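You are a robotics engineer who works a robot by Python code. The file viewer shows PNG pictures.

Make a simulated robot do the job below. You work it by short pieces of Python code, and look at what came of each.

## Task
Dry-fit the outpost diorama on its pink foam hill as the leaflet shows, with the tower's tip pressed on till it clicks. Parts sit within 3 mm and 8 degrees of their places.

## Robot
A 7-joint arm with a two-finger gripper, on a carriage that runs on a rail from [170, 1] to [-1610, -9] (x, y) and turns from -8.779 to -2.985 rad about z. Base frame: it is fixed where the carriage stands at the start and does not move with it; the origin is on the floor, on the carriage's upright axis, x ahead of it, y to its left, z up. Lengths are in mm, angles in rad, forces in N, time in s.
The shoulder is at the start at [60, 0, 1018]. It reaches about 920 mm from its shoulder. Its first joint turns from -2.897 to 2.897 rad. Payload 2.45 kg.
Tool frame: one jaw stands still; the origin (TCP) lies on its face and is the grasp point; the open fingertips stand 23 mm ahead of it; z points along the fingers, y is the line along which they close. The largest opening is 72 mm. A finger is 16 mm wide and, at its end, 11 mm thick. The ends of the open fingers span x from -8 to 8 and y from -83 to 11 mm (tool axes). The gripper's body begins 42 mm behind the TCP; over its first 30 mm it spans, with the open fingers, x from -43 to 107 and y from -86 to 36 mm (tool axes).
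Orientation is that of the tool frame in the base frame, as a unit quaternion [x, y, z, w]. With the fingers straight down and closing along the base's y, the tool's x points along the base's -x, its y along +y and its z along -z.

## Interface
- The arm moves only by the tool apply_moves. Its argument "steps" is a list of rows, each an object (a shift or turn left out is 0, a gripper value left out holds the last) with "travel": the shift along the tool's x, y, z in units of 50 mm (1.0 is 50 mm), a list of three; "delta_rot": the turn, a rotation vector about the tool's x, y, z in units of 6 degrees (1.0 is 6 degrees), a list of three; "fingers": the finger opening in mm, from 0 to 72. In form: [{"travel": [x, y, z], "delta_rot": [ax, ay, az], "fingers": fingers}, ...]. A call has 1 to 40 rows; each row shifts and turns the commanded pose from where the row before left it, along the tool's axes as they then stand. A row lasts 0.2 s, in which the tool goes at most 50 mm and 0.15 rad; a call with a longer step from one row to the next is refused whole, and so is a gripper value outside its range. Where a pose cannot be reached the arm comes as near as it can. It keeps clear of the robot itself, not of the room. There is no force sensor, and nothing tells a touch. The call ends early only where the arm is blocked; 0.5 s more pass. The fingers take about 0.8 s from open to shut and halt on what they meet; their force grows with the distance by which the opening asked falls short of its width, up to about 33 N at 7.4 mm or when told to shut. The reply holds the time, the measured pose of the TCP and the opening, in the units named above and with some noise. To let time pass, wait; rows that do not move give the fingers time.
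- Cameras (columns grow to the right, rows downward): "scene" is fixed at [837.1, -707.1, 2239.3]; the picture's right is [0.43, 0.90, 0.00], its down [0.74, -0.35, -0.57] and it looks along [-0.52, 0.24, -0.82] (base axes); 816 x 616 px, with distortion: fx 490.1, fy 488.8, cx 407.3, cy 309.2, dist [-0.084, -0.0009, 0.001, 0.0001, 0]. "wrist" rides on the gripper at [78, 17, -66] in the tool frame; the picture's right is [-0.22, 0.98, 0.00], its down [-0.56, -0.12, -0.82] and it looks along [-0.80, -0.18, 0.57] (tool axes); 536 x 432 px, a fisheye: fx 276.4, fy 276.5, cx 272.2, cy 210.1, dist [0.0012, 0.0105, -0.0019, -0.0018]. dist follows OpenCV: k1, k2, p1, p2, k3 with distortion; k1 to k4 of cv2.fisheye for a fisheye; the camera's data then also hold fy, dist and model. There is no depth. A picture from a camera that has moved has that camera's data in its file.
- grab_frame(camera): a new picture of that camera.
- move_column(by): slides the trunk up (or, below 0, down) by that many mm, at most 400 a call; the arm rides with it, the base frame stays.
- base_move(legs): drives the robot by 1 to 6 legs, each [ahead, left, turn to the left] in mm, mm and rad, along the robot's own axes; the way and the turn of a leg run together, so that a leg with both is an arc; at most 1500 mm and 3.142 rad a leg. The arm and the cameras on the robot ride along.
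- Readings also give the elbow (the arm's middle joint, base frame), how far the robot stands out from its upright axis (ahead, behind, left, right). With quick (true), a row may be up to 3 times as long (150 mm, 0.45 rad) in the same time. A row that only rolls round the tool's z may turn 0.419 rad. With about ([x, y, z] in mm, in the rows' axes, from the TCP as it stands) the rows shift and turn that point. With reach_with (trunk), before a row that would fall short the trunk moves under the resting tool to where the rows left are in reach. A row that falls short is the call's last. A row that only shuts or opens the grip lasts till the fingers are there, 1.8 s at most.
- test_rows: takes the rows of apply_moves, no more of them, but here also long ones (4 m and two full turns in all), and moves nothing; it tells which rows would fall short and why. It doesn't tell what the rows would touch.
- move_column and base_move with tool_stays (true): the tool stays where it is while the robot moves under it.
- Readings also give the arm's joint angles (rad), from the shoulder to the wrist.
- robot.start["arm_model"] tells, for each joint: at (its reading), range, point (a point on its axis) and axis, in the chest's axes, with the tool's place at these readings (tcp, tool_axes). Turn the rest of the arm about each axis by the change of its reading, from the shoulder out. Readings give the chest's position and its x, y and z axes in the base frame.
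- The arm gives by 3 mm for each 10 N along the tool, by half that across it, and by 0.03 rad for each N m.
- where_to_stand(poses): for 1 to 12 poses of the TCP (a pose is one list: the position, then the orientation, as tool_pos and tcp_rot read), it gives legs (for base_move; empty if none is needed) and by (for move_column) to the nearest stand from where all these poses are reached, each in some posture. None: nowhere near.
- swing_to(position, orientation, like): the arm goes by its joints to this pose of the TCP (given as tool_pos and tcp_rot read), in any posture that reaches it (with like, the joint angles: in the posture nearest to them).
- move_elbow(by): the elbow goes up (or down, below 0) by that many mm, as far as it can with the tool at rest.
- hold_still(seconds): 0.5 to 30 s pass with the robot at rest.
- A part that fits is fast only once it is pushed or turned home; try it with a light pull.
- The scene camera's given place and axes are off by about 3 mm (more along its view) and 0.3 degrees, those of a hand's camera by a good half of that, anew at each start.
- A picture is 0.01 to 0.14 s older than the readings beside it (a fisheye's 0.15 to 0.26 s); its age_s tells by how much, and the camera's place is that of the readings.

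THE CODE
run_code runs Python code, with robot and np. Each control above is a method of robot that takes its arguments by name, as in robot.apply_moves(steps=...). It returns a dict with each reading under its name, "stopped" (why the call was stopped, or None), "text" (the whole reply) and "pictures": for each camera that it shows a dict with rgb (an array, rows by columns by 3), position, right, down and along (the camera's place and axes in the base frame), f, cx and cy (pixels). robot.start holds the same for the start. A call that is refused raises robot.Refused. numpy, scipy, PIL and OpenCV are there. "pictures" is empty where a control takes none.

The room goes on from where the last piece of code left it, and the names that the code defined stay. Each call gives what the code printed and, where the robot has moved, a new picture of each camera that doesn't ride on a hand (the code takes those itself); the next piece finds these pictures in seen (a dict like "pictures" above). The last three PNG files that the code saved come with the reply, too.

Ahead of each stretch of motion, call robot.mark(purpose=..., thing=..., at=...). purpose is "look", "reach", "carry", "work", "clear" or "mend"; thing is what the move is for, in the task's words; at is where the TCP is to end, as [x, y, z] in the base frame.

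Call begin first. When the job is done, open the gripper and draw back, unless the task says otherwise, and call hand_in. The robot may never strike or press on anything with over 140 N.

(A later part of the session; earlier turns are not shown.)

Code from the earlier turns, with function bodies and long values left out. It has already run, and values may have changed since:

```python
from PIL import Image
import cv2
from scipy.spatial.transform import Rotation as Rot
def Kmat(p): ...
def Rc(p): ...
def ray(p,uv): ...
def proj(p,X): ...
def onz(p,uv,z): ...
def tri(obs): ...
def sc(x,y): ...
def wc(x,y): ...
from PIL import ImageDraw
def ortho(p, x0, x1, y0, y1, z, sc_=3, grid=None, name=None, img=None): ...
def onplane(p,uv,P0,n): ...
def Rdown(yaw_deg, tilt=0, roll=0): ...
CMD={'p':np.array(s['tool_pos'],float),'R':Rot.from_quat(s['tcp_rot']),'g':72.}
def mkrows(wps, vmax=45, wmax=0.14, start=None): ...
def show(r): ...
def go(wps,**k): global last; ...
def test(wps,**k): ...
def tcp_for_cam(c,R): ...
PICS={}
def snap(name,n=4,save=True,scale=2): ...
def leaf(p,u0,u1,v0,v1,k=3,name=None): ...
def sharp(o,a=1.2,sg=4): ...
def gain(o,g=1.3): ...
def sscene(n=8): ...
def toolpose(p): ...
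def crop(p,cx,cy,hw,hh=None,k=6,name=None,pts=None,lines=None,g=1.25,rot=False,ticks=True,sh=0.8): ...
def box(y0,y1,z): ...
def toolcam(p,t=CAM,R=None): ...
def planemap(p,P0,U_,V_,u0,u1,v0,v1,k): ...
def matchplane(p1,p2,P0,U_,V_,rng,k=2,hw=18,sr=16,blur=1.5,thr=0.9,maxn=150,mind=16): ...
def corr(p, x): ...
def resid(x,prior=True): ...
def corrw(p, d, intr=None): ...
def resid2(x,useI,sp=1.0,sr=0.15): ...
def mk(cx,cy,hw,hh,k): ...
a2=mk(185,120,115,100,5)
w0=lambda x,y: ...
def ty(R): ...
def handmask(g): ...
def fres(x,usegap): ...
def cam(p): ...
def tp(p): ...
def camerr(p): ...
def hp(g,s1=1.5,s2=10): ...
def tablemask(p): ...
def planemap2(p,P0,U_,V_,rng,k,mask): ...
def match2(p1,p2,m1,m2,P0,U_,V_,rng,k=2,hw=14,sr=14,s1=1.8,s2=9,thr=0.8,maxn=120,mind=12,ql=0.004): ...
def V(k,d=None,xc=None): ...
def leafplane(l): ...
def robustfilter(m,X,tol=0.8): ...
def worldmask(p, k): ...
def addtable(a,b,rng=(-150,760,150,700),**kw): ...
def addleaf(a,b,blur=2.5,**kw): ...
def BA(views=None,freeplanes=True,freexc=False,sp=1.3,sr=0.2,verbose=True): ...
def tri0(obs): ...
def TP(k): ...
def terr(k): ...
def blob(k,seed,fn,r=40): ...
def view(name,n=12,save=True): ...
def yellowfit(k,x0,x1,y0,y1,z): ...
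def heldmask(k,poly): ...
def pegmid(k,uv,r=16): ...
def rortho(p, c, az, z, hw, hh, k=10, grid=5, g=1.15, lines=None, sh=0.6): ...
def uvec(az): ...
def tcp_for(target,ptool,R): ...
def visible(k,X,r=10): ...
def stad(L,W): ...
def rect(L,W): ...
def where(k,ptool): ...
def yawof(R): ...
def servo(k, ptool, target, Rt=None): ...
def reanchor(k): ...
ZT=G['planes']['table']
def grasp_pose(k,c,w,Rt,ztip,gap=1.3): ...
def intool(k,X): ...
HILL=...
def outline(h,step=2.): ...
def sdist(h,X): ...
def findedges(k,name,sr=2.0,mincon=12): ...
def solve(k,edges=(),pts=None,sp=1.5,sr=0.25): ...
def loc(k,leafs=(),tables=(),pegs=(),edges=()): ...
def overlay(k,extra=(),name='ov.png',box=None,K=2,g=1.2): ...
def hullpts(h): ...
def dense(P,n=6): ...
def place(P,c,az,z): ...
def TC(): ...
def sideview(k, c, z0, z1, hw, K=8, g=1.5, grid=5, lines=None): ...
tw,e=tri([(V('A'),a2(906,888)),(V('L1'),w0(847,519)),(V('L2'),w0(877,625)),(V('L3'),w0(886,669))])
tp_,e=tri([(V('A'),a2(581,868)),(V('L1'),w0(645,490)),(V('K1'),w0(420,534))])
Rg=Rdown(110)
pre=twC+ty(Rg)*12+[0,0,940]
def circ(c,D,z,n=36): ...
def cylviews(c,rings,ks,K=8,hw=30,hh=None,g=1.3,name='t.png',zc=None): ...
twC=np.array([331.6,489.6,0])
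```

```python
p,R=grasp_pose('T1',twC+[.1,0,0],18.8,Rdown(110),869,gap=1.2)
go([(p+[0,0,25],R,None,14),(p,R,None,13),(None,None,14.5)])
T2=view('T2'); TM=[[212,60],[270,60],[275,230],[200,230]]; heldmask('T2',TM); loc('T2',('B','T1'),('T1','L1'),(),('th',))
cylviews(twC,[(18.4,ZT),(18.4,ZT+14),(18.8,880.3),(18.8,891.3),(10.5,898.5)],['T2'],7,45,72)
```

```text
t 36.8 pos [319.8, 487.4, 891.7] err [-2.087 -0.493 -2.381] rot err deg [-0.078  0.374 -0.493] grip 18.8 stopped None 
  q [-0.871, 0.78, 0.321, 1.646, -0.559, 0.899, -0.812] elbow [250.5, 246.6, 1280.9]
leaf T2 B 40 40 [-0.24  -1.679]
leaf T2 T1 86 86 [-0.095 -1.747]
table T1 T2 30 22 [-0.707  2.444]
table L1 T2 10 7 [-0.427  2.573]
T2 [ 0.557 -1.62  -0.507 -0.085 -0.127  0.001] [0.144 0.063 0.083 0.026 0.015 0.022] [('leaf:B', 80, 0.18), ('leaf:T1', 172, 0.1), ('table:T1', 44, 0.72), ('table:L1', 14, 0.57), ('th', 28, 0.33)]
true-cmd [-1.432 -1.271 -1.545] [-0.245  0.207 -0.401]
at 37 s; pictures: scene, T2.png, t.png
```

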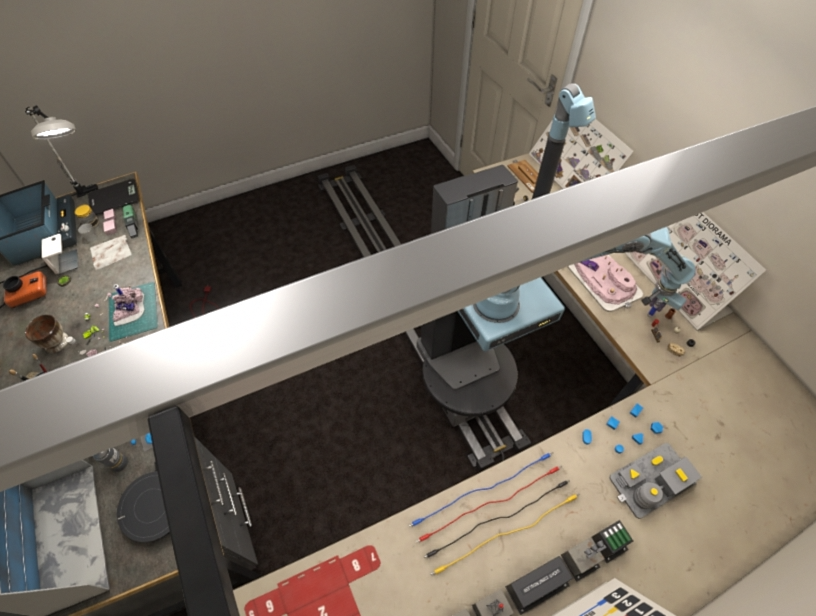

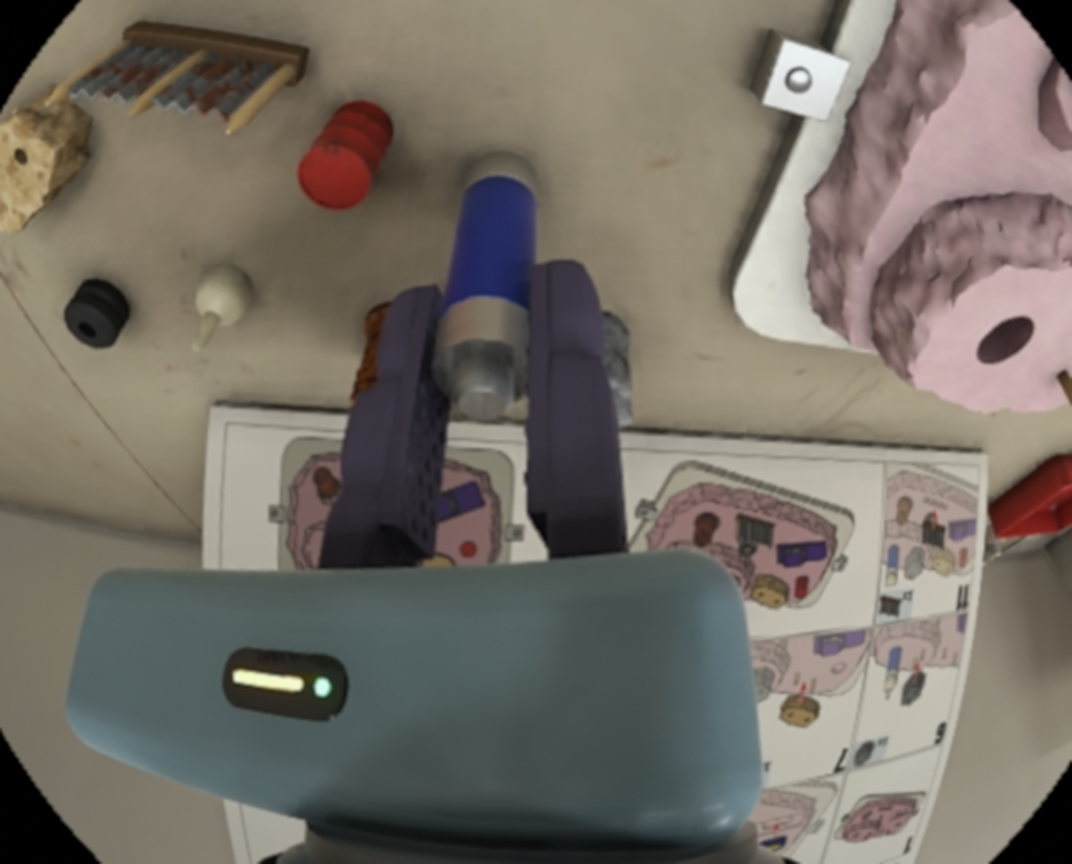

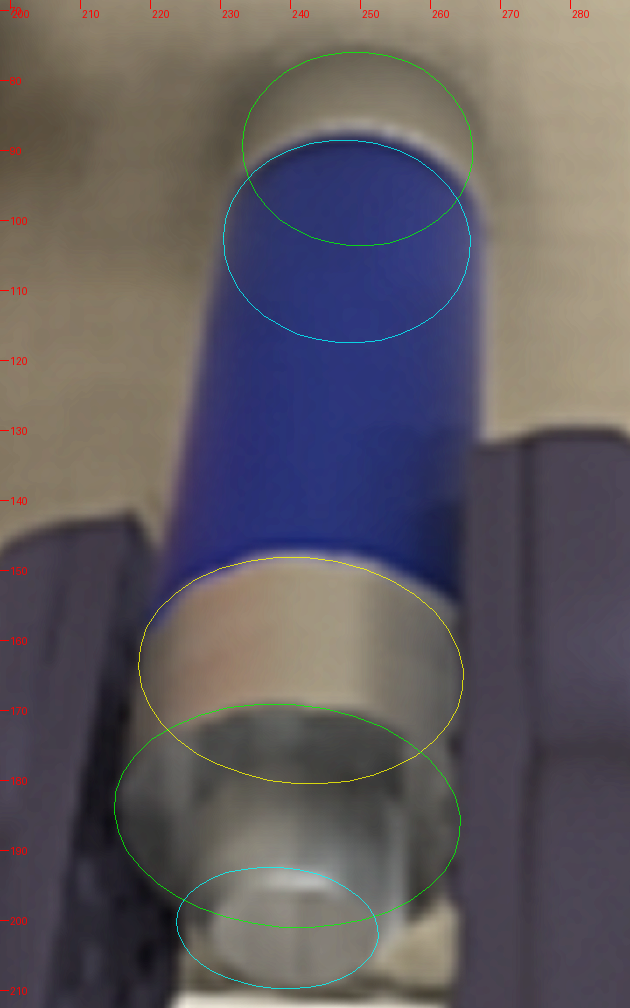

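```python
twB=intool('T2',twC+[0,0,ZT])+[0,0.75,0]; twU=intool('T2',twC+[0,0,891.3])+[0,0.8,0]; print(twB,twU)
thC=np.r_[HILL['th']['c'],0]
Rp=Rdown(105); p,R=servo('T2',twB,thC+[0,0,884],Rp); print(p)
robot.mark(purpose='carry',thing='tower',at=(p-[0,0,26]).tolist())
go([(CMD['p']+[0,0,30],None,None,15),(CMD['p']+[-12,-2,75],None,None,25),(p+[15,1,14],R,None,35),(p,R,None,12)])
T3=view('T3'); heldmask('T3',TM); loc('T3',('B','C'),('A','T1'),('pa1','pa2','pg1','pg2','pT'),('th','bh'))
b=where('T3',twB);u=where('T3',twU); print(b-thC,u-thC)
def tcirc(c,D,n=36): return circ(c,D,c[2],n)
def held_overlay(k,lines,name='t.png',box=(245,130,45,75),K=7,g=1.3,world=()):
    return crop(PICS[k],*box,K,name,lines=[proj(TC(),L) for L in lines]+[proj(V(k),L) for L in world],g=g)
twL=lambda:[tcirc(twB,18.8),tcirc(twB+(twU-twB)*.2,18.8),tcirc(twB+(twU-twB)*.845,18.8),tcirc(twU,18.8)]
held_overlay('T3',twL(),world=[hullpts(HILL['th'])]);
```

```text
[  0.811 -10.905  71.57 ] [  0.924 -10.701   1.212]
[179.989 476.031 957.115]
t 39.3 pos [178.3, 477.1, 954.3] err [-1.689  1.069 -2.815] rot err deg [-0.155  0.136 -0.035] grip 18.8 stopped None 
  q [-1.066, 0.564, 0.358, 1.848, -0.51, 0.902, -0.506] elbow [166.6, 220.4, 1341.3]
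leaf T3 B 5 0 
leaf T3 C 39 39 [1.145 1.736]
table A T3 18 11 [-0.184  0.149]
table T1 T3 13 11 [-2.961 -2.272]
T3 [ 0.579 -0.672  0.954  0.145 -0.166  0.139] [0.146 0.163 0.154 0.051 0.022 0.017] [('leaf:C', 78, 0.31), ('table:A', 22, 0.75), ('table:T1', 22, 0.68), ('pts', 8, 0.47), ('bh', 28, 0.32)]
true-cmd [-1.503 -0.391 -1.11 ] [0.012 0.084 0.007]
[  0.066   1.279 884.468] [ -0.249   0.798 954.824]
at 39 s; pictures: scene, T3.png, t.png
```

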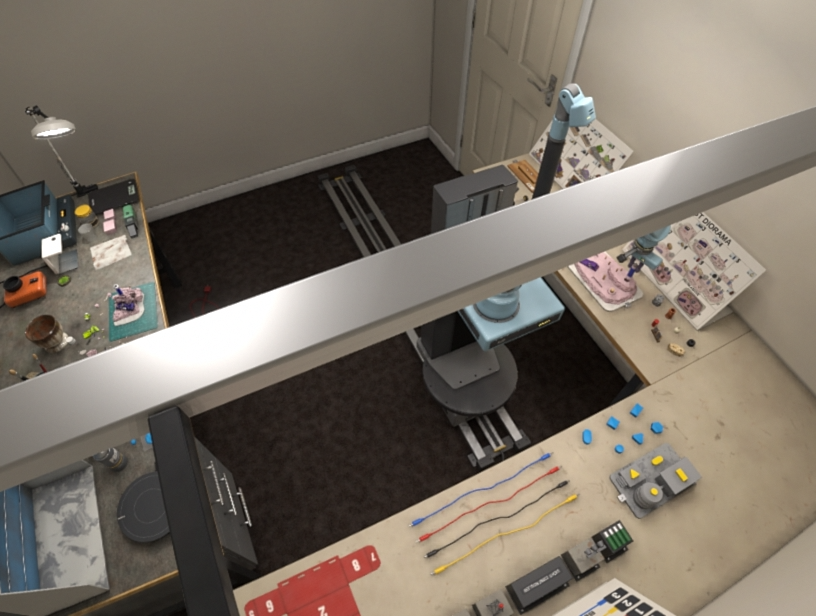

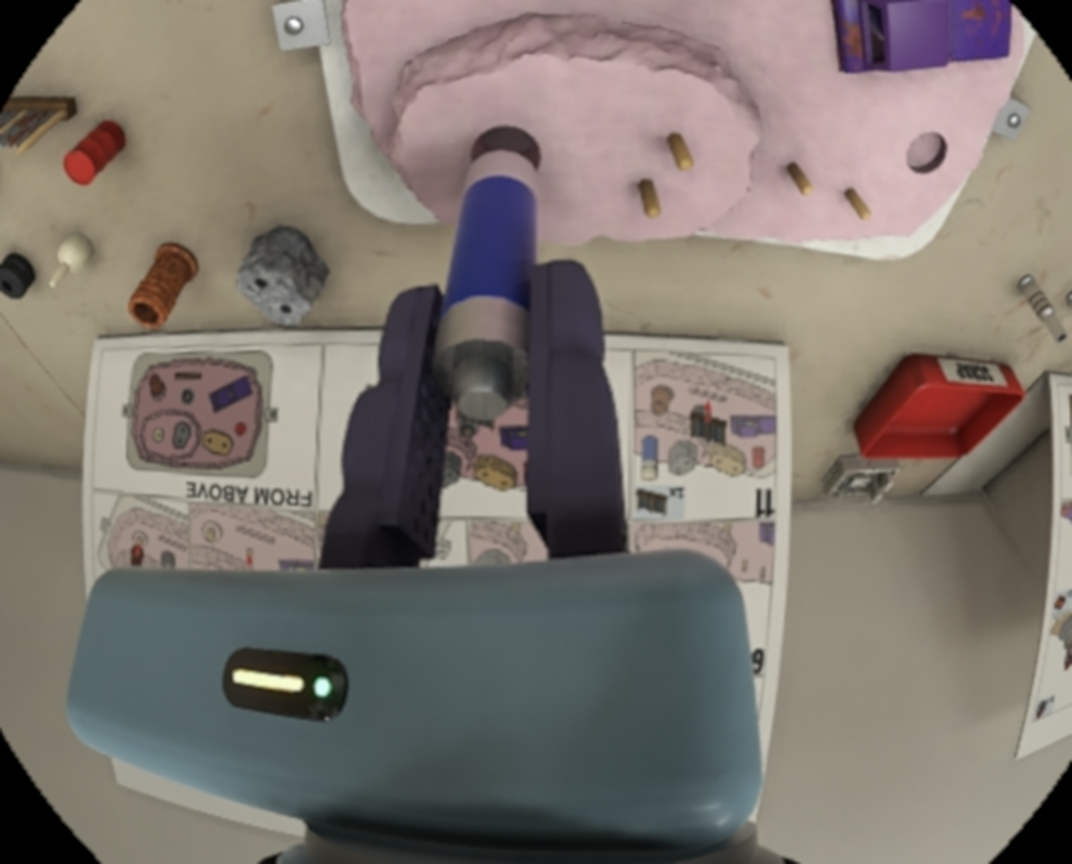

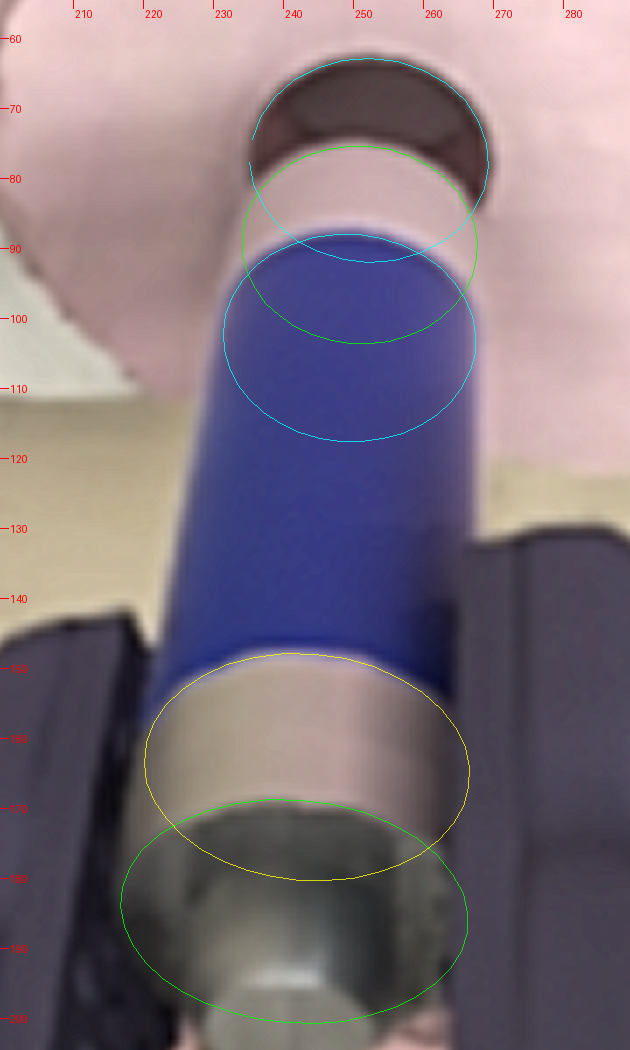

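```python
twB=twB+[0.3,0,0]
def upright(ax_tool,yaw,target=(0,0,1.)):
    # tool orientation near Rdown(yaw) that makes the tool-frame axis point along target
    R=yaw if isinstance(yaw,Rot) else Rdown(yaw); a=R.apply(ax_tool/np.linalg.norm(ax_tool)); t=np.array(target,float)/np.linalg.norm(target); c=np.cross(a,t); n=np.linalg.norm(c)
    return Rot.from_rotvec(c/max(n,1e-12)*np.arctan2(n,a@t))*R
Rt=upright(twU-twB,105)
p,R=servo('T3',twB,thC+[0,0,875],Rt)
go([(p,R)],vmax=5)
T4=view('T4'); heldmask('T4',TM); loc('T4',('C','T3'),('T3',),('pa1','pa2','pg1','pg2','pT'),('bh',))
b=where('T4',twB);u=where('T4',twU); print(b-thC,u-thC)
held_overlay('T4',twL()[:2],world=[hullpts(HILL['th'])],box=(250,95,32,32),K=14);
```

```text
t 40.1 pos [177.7, 474.2, 946.1] err [-2.531 -1.111 -1.614] rot err deg [ 0.09  -0.255 -0.131] grip 18.8 stopped None 
  q [-1.07, 0.574, 0.351, 1.866, -0.508, 0.871, -0.482] elbow [169.8, 227.9, 1338.0]
leaf T4 C 33 33 [1.528 1.911]
leaf T4 T3 61 61 [1.109 1.746]
table T3 T4 29 24 [-1.543 -1.077]
T4 [ 0.969 -0.096  1.438  0.073 -0.12   0.074] [0.122 0.108 0.113 0.035 0.017 0.015] [('leaf:C', 66, 0.23), ('leaf:T3', 122, 0.18), ('table:T3', 48, 0.4), ('pts', 8, 0.47), ('bh', 28, 0.34)]
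true-cmd [-1.844 -0.911 -0.663] [ 0.209 -0.226 -0.106]
[  0.051  -0.295 875.512] [ -0.331  -0.537 945.87 ]
at 40 s; pictures: scene, T4.png, t.png
```

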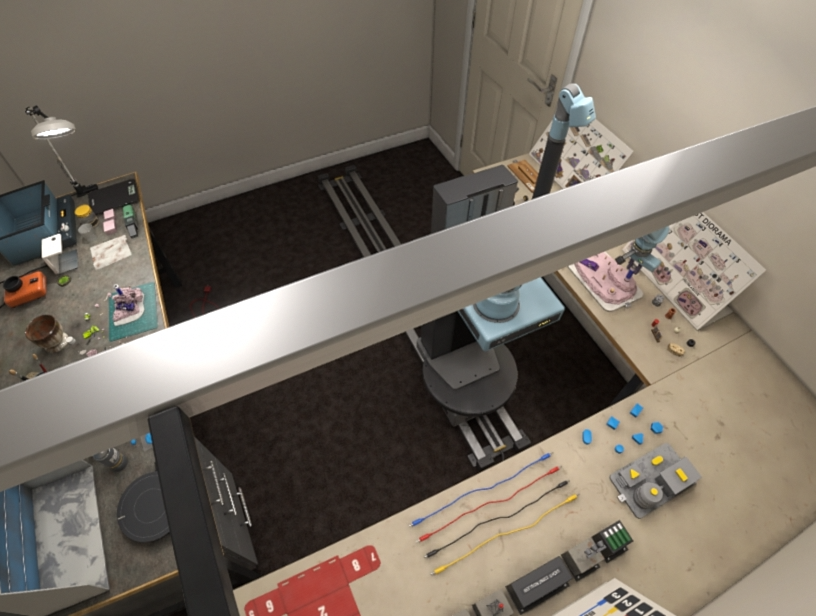

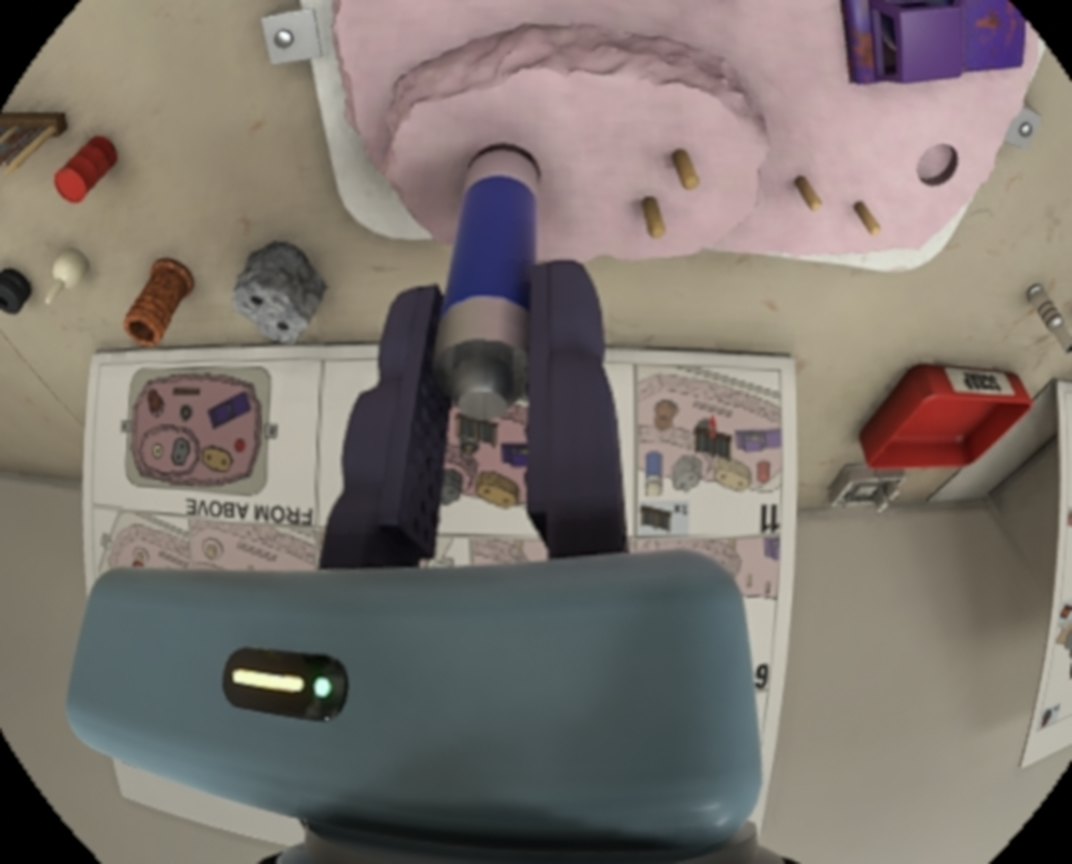

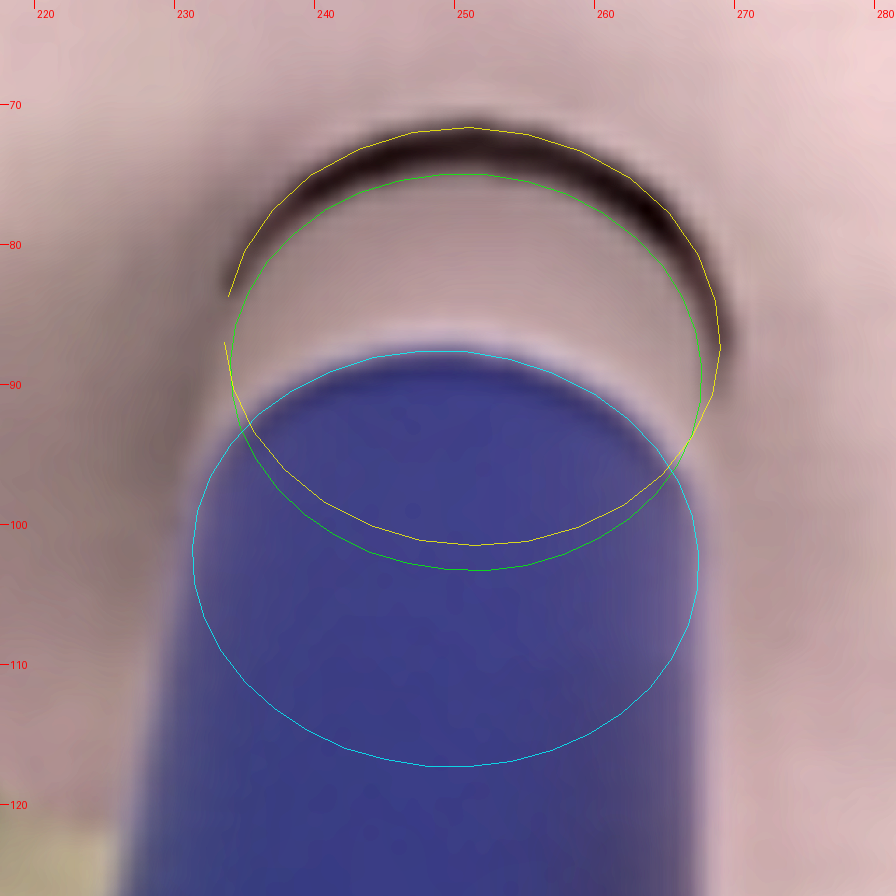

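```python
p,R=servo('T4',twB,thC+[-.1,0,867])
go([(p,None)],vmax=3)
T5=view('T5'); heldmask('T5',TM); loc('T5',('C','T4'),('T4',),('pa1','pa2','pg1','pg2','pT'),('bh',))
b=where('T5',twB);u=where('T5',twU); print(b-thC,u-thC)
held_overlay('T5',twL(),world=[hullpts(HILL['th'])],box=(250,135,45,70),K=7);
```

```text
t 41.1 pos [177.6, 475.2, 936.9] err [-2.481 -0.406 -2.302] rot err deg [ 0.16  -0.164 -0.131] grip 18.8 stopped None 
  q [-1.075, 0.59, 0.347, 1.871, -0.51, 0.846, -0.468] elbow [167.2, 228.4, 1334.8]
leaf T5 C 37 37 [1.936 0.862]
leaf T5 T4 60 60 [1.493 0.822]
table T4 T5 23 14 [-1.066  0.19 ]
T5 [ 0.943 -0.923  0.594  0.135 -0.071  0.008] [0.135 0.108 0.124 0.038 0.019 0.017] [('leaf:C', 74, 0.28), ('leaf:T4', 120, 0.14), ('table:T4', 28, 0.63), ('pts', 8, 0.47), ('bh', 28, 0.33)]
true-cmd [-1.579 -1.079 -1.13 ] [ 0.258 -0.24  -0.125]
[  0.183  -0.111 866.538] [ -0.216  -0.412 936.895]
at 41 s; pictures: scene, T5.png, t.png
```

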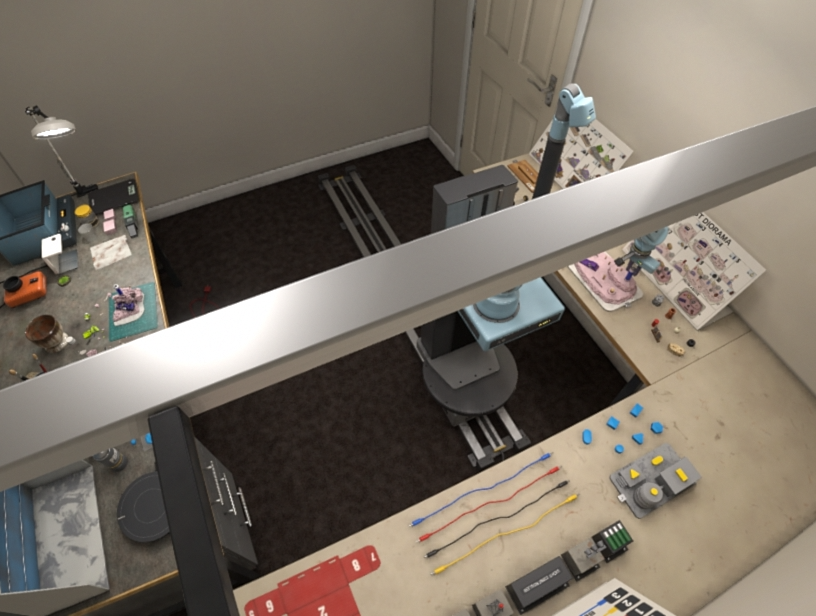

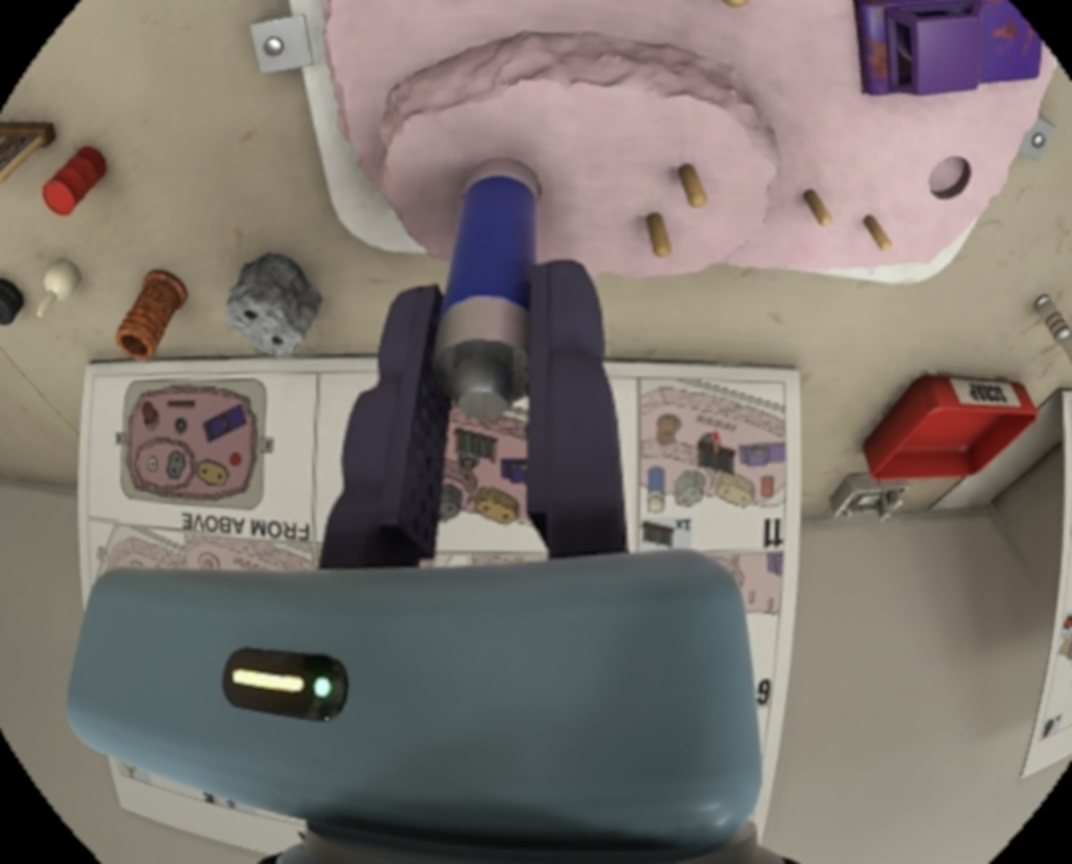

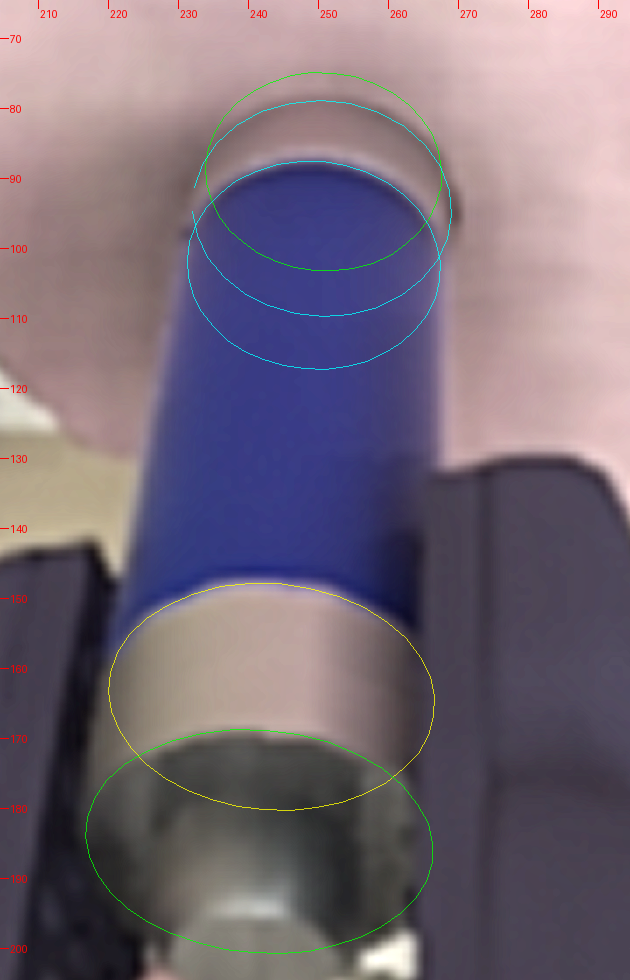

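```python
go([(CMD['p']+[-.1,.1,-11.5],None)],vmax=4)
T6=view('T6'); heldmask('T6',TM); loc('T6',('C','T5'),('T5',),('pa1','pa2','pg1','pg2','pT'),('bh',))
b=where('T6',twB);u=where('T6',twU); print(b-thC,u-thC)
held_overlay('T6',twL(),world=[hullpts(HILL['th'])],box=(250,135,45,70),K=7);
```

```text
t 42.1 pos [177.8, 475.4, 927.1] err [-2.181 -0.306 -0.602] rot err deg [ 0.412 -0.213 -0.04 ] grip 18.8 stopped None 
  q [-1.08, 0.604, 0.339, 1.881, -0.511, 0.812, -0.449] elbow [169.5, 238.5, 1333.0]
leaf T6 C 32 32 [1.316 0.195]
leaf T6 T5 53 53 [ 0.995 -0.016]
table T5 T6 14 10 [-1.23   0.554]
T6 [ 0.615 -0.971 -0.55   0.172 -0.119  0.03 ] [0.143 0.1   0.127 0.037 0.02  0.02 ] [('leaf:C', 64, 0.27), ('leaf:T5', 106, 0.14), ('table:T5', 20, 0.52), ('pts', 8, 0.34), ('bh', 28, 0.33)]
true-cmd [-1.988 -1.351 -0.036] [ 0.502 -0.31  -0.082]
[ -0.241   0.029 856.154] [ -0.725  -0.571 926.509]
at 42 s; pictures: scene, T6.png, t.png
```

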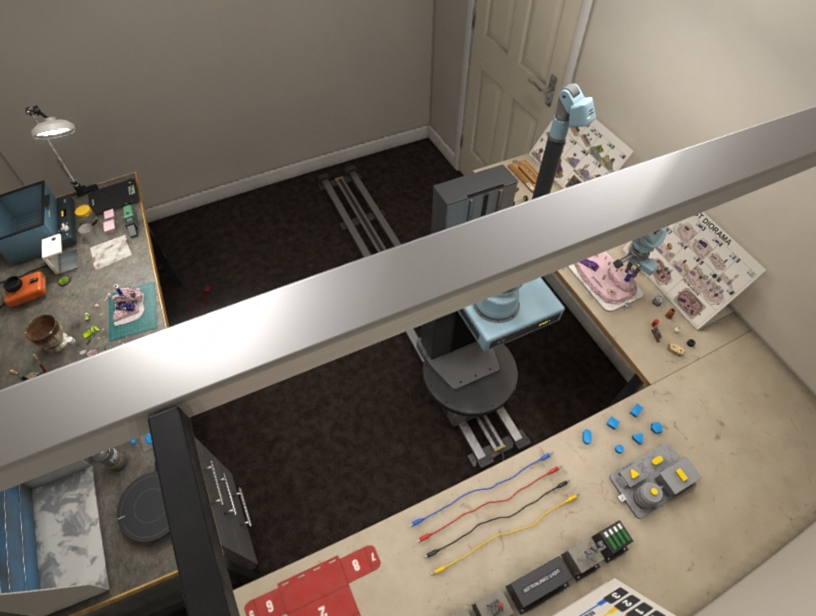

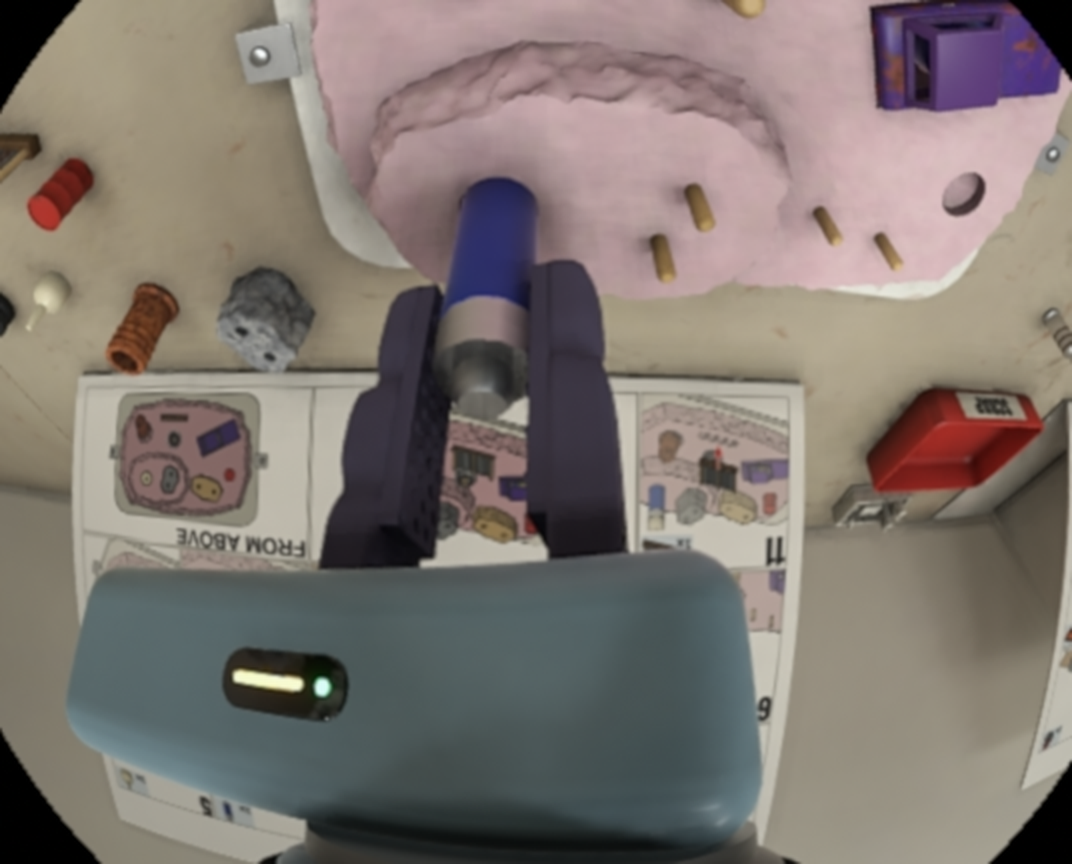

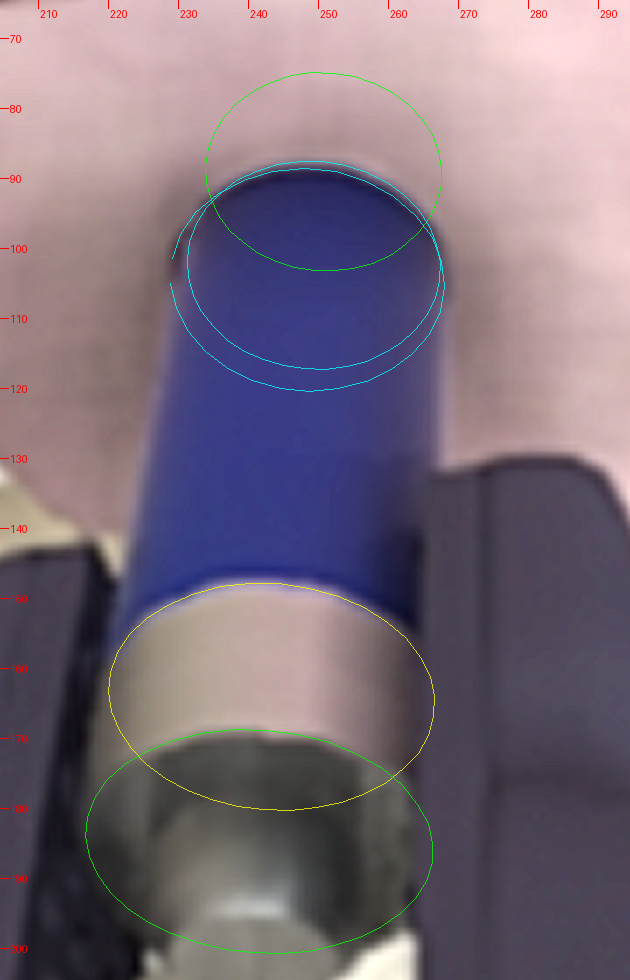

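```python
reanchor('T6')
robot.mark(purpose='clear',thing='tower',at=(CMD['p']+[0,0,45]).tolist())
go([(None,None,30),(CMD['p']+ty(CMD['R'])*2.5+[0,0,6],None),(CMD['p']+ty(CMD['R'])*3+[0,0,46],None,None,22)])
T7=view('T7'); loc('T7',('C','T3'),('T3',),('pa1','pa2','pg1','pg2','pT'),('bh',))
cylviews(thC,[(18.8,872),(18.8,915.5),(18.8,926.5),(10.5,933.7)],['T7'],9,45,55)
```

```text
t 43.6 pos [175.8, 474.6, 972.4] err [ 0.706  1.017 -1.248] rot err deg [-0.844  0.244 -0.049] grip 29.7 stopped None 
  q [-1.061, 0.532, 0.372, 1.843, -0.506, 0.951, -0.522] elbow [165.7, 214.8, 1349.9]
leaf T7 C 47 47 [ 0.065 -1.826]
leaf T7 T3 56 56 [ 0.07  -1.997]
table T3 T7 31 25 [-2.523  2.538]
T7 [ 0.722 -1.283 -2.91   0.166 -0.114  0.162] [0.127 0.138 0.133 0.04  0.018 0.015] [('leaf:C', 94, 0.27), ('leaf:T3', 112, 0.17), ('table:T3', 50, 0.44), ('pts', 8, 0.38), ('bh', 28, 0.65)]
true-cmd [ 0.26  -0.408 -2.306] [-0.41   0.152  0.054]
at 44 s; pictures: scene, T7.png, t.png
```

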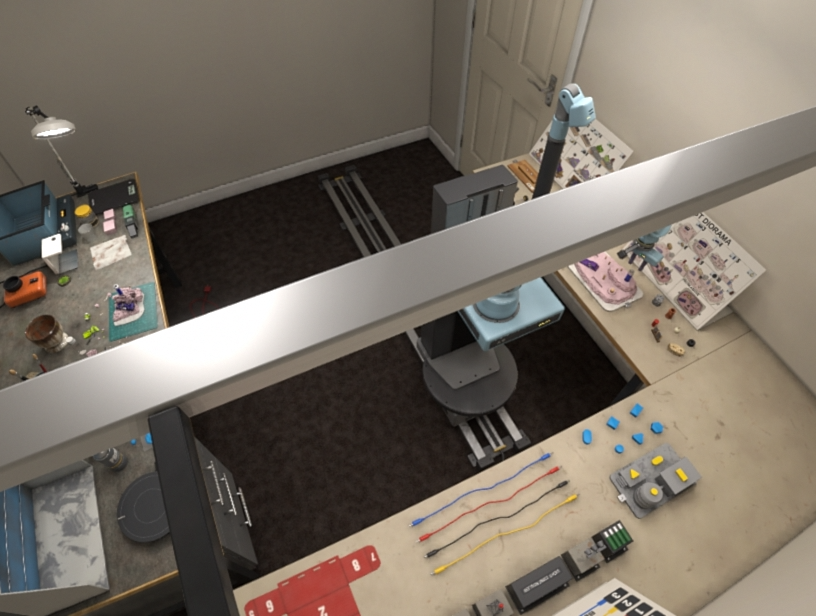

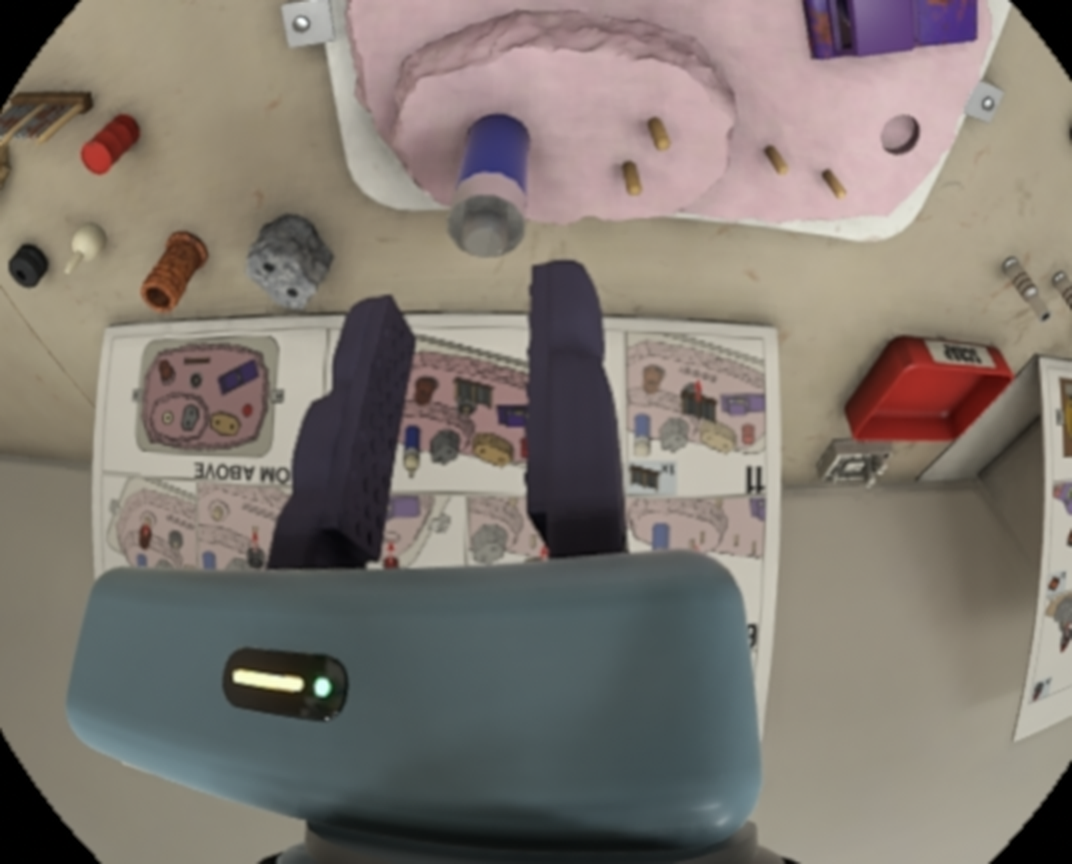

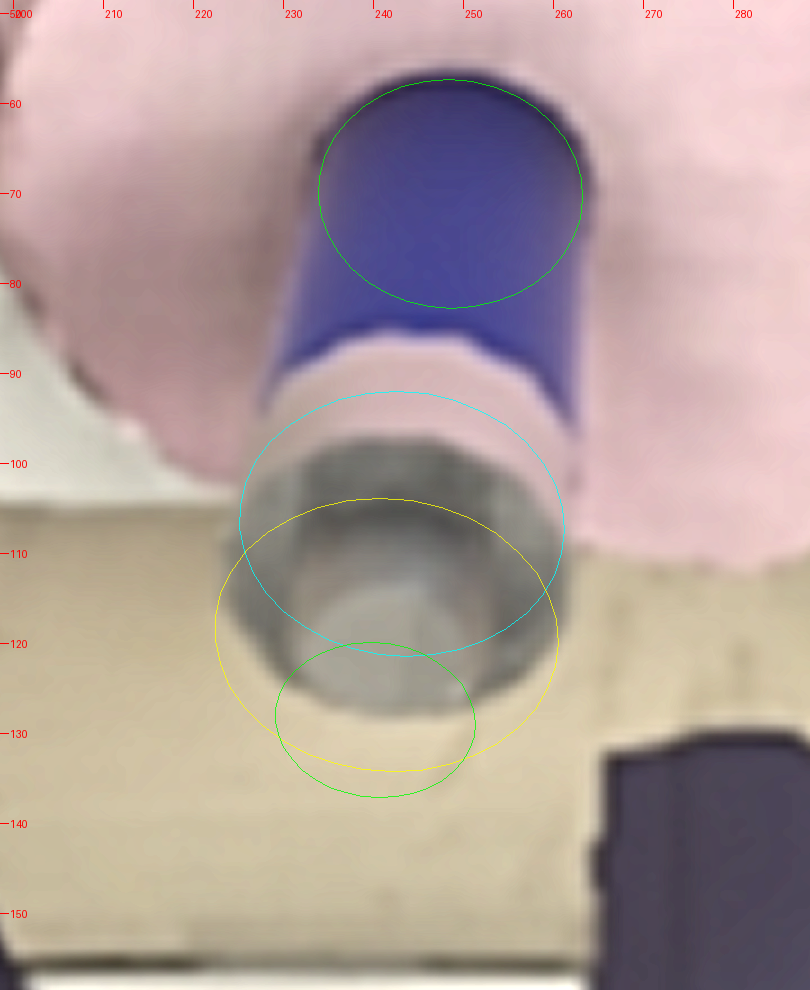

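```python
im1=crop(T3,252,74,22,16,16,lines=[proj(V('T3'),circ(thC,20.3,z)) for z in(856,850,872)],g=2.6)
im2=crop(T3,252,74,22,16,16,g=2.6)
Image.fromarray(np.hstack([np.array(im1),np.array(im2)])).save('t.png')
cylviews(thC+[-.4,0,0],[(18.8,872),(18.8,909.4),(18.8,920.4),(10.5,927.6)],['T7'],9,45,55,name='t2.png')
```

```text
at 44 s; pictures: t.png, t2.png
```

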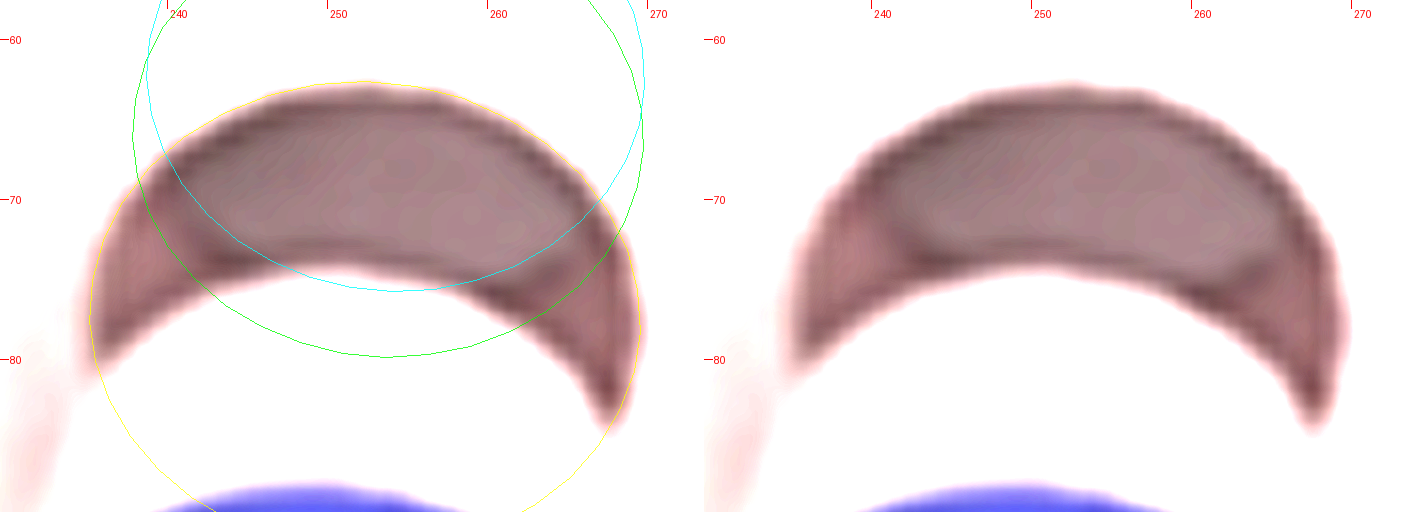

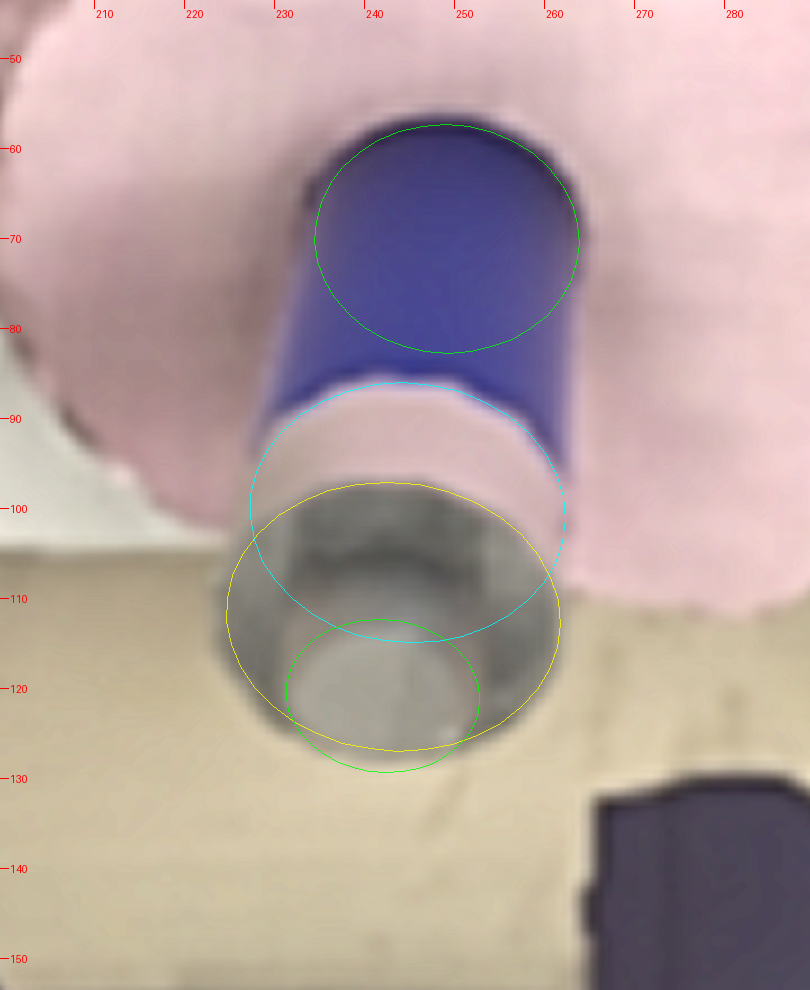

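```python
reanchor('T7')
tipC=np.array([425.4,532.4,0]); Rg=Rdown(100); pre=tipC+ty(Rg)*12.5+[0,0,888]
robot.mark(purpose='reach',thing="tower's tip",at=(pre*[1,1,0]+[0,0,847]).tolist())
go([((260,495,972),Rdown(103),30),(pre+[-12,-3,22],Rg,30),(pre,Rg,30,15)])
P1=view('P1'); loc('P1',('B','C'),('T1','L1','T2'),(),())
cylviews(tipC,[(18.8,ZT),(18.8,ZT+9),(4.5,852.5)],['P1','T2','T1'],8,28,40,g=1.1)
```

```text
t 45.7 pos [413.5, 530.9, 887.3] err [ 0.41   0.671 -0.7  ] rot err deg [-0.263  0.221 -0.183] grip 29.7 stopped None 
  q [-0.846, 0.962, 0.269, 1.239, -0.576, 1.15, -0.906] elbow [285.6, 271.0, 1219.0]
leaf P1 B 37 37 [ 1.259 -1.316]
leaf P1 C 57 57 [ 1.208 -1.286]
table T1 P1 27 19 [-1.398  1.329]
table L1 P1 24 11 [-1.129  1.463]
table T2 P1 7 6 [-1.587  1.55 ]
P1 [ 1.127 -0.619 -0.399 -0.114 -0.101 -0.018] [0.113 0.065 0.104 0.034 0.017 0.019] [('leaf:B', 74, 0.36), ('leaf:C', 114, 0.16), ('table:T1', 38, 0.96), ('table:L1', 22, 1.26), ('table:T2', 12, 0.72)]
true-cmd [ 0.586 -0.312  0.201] [-0.28   0.293 -0.138]
at 46 s; pictures: scene, P1.png, t.png
```

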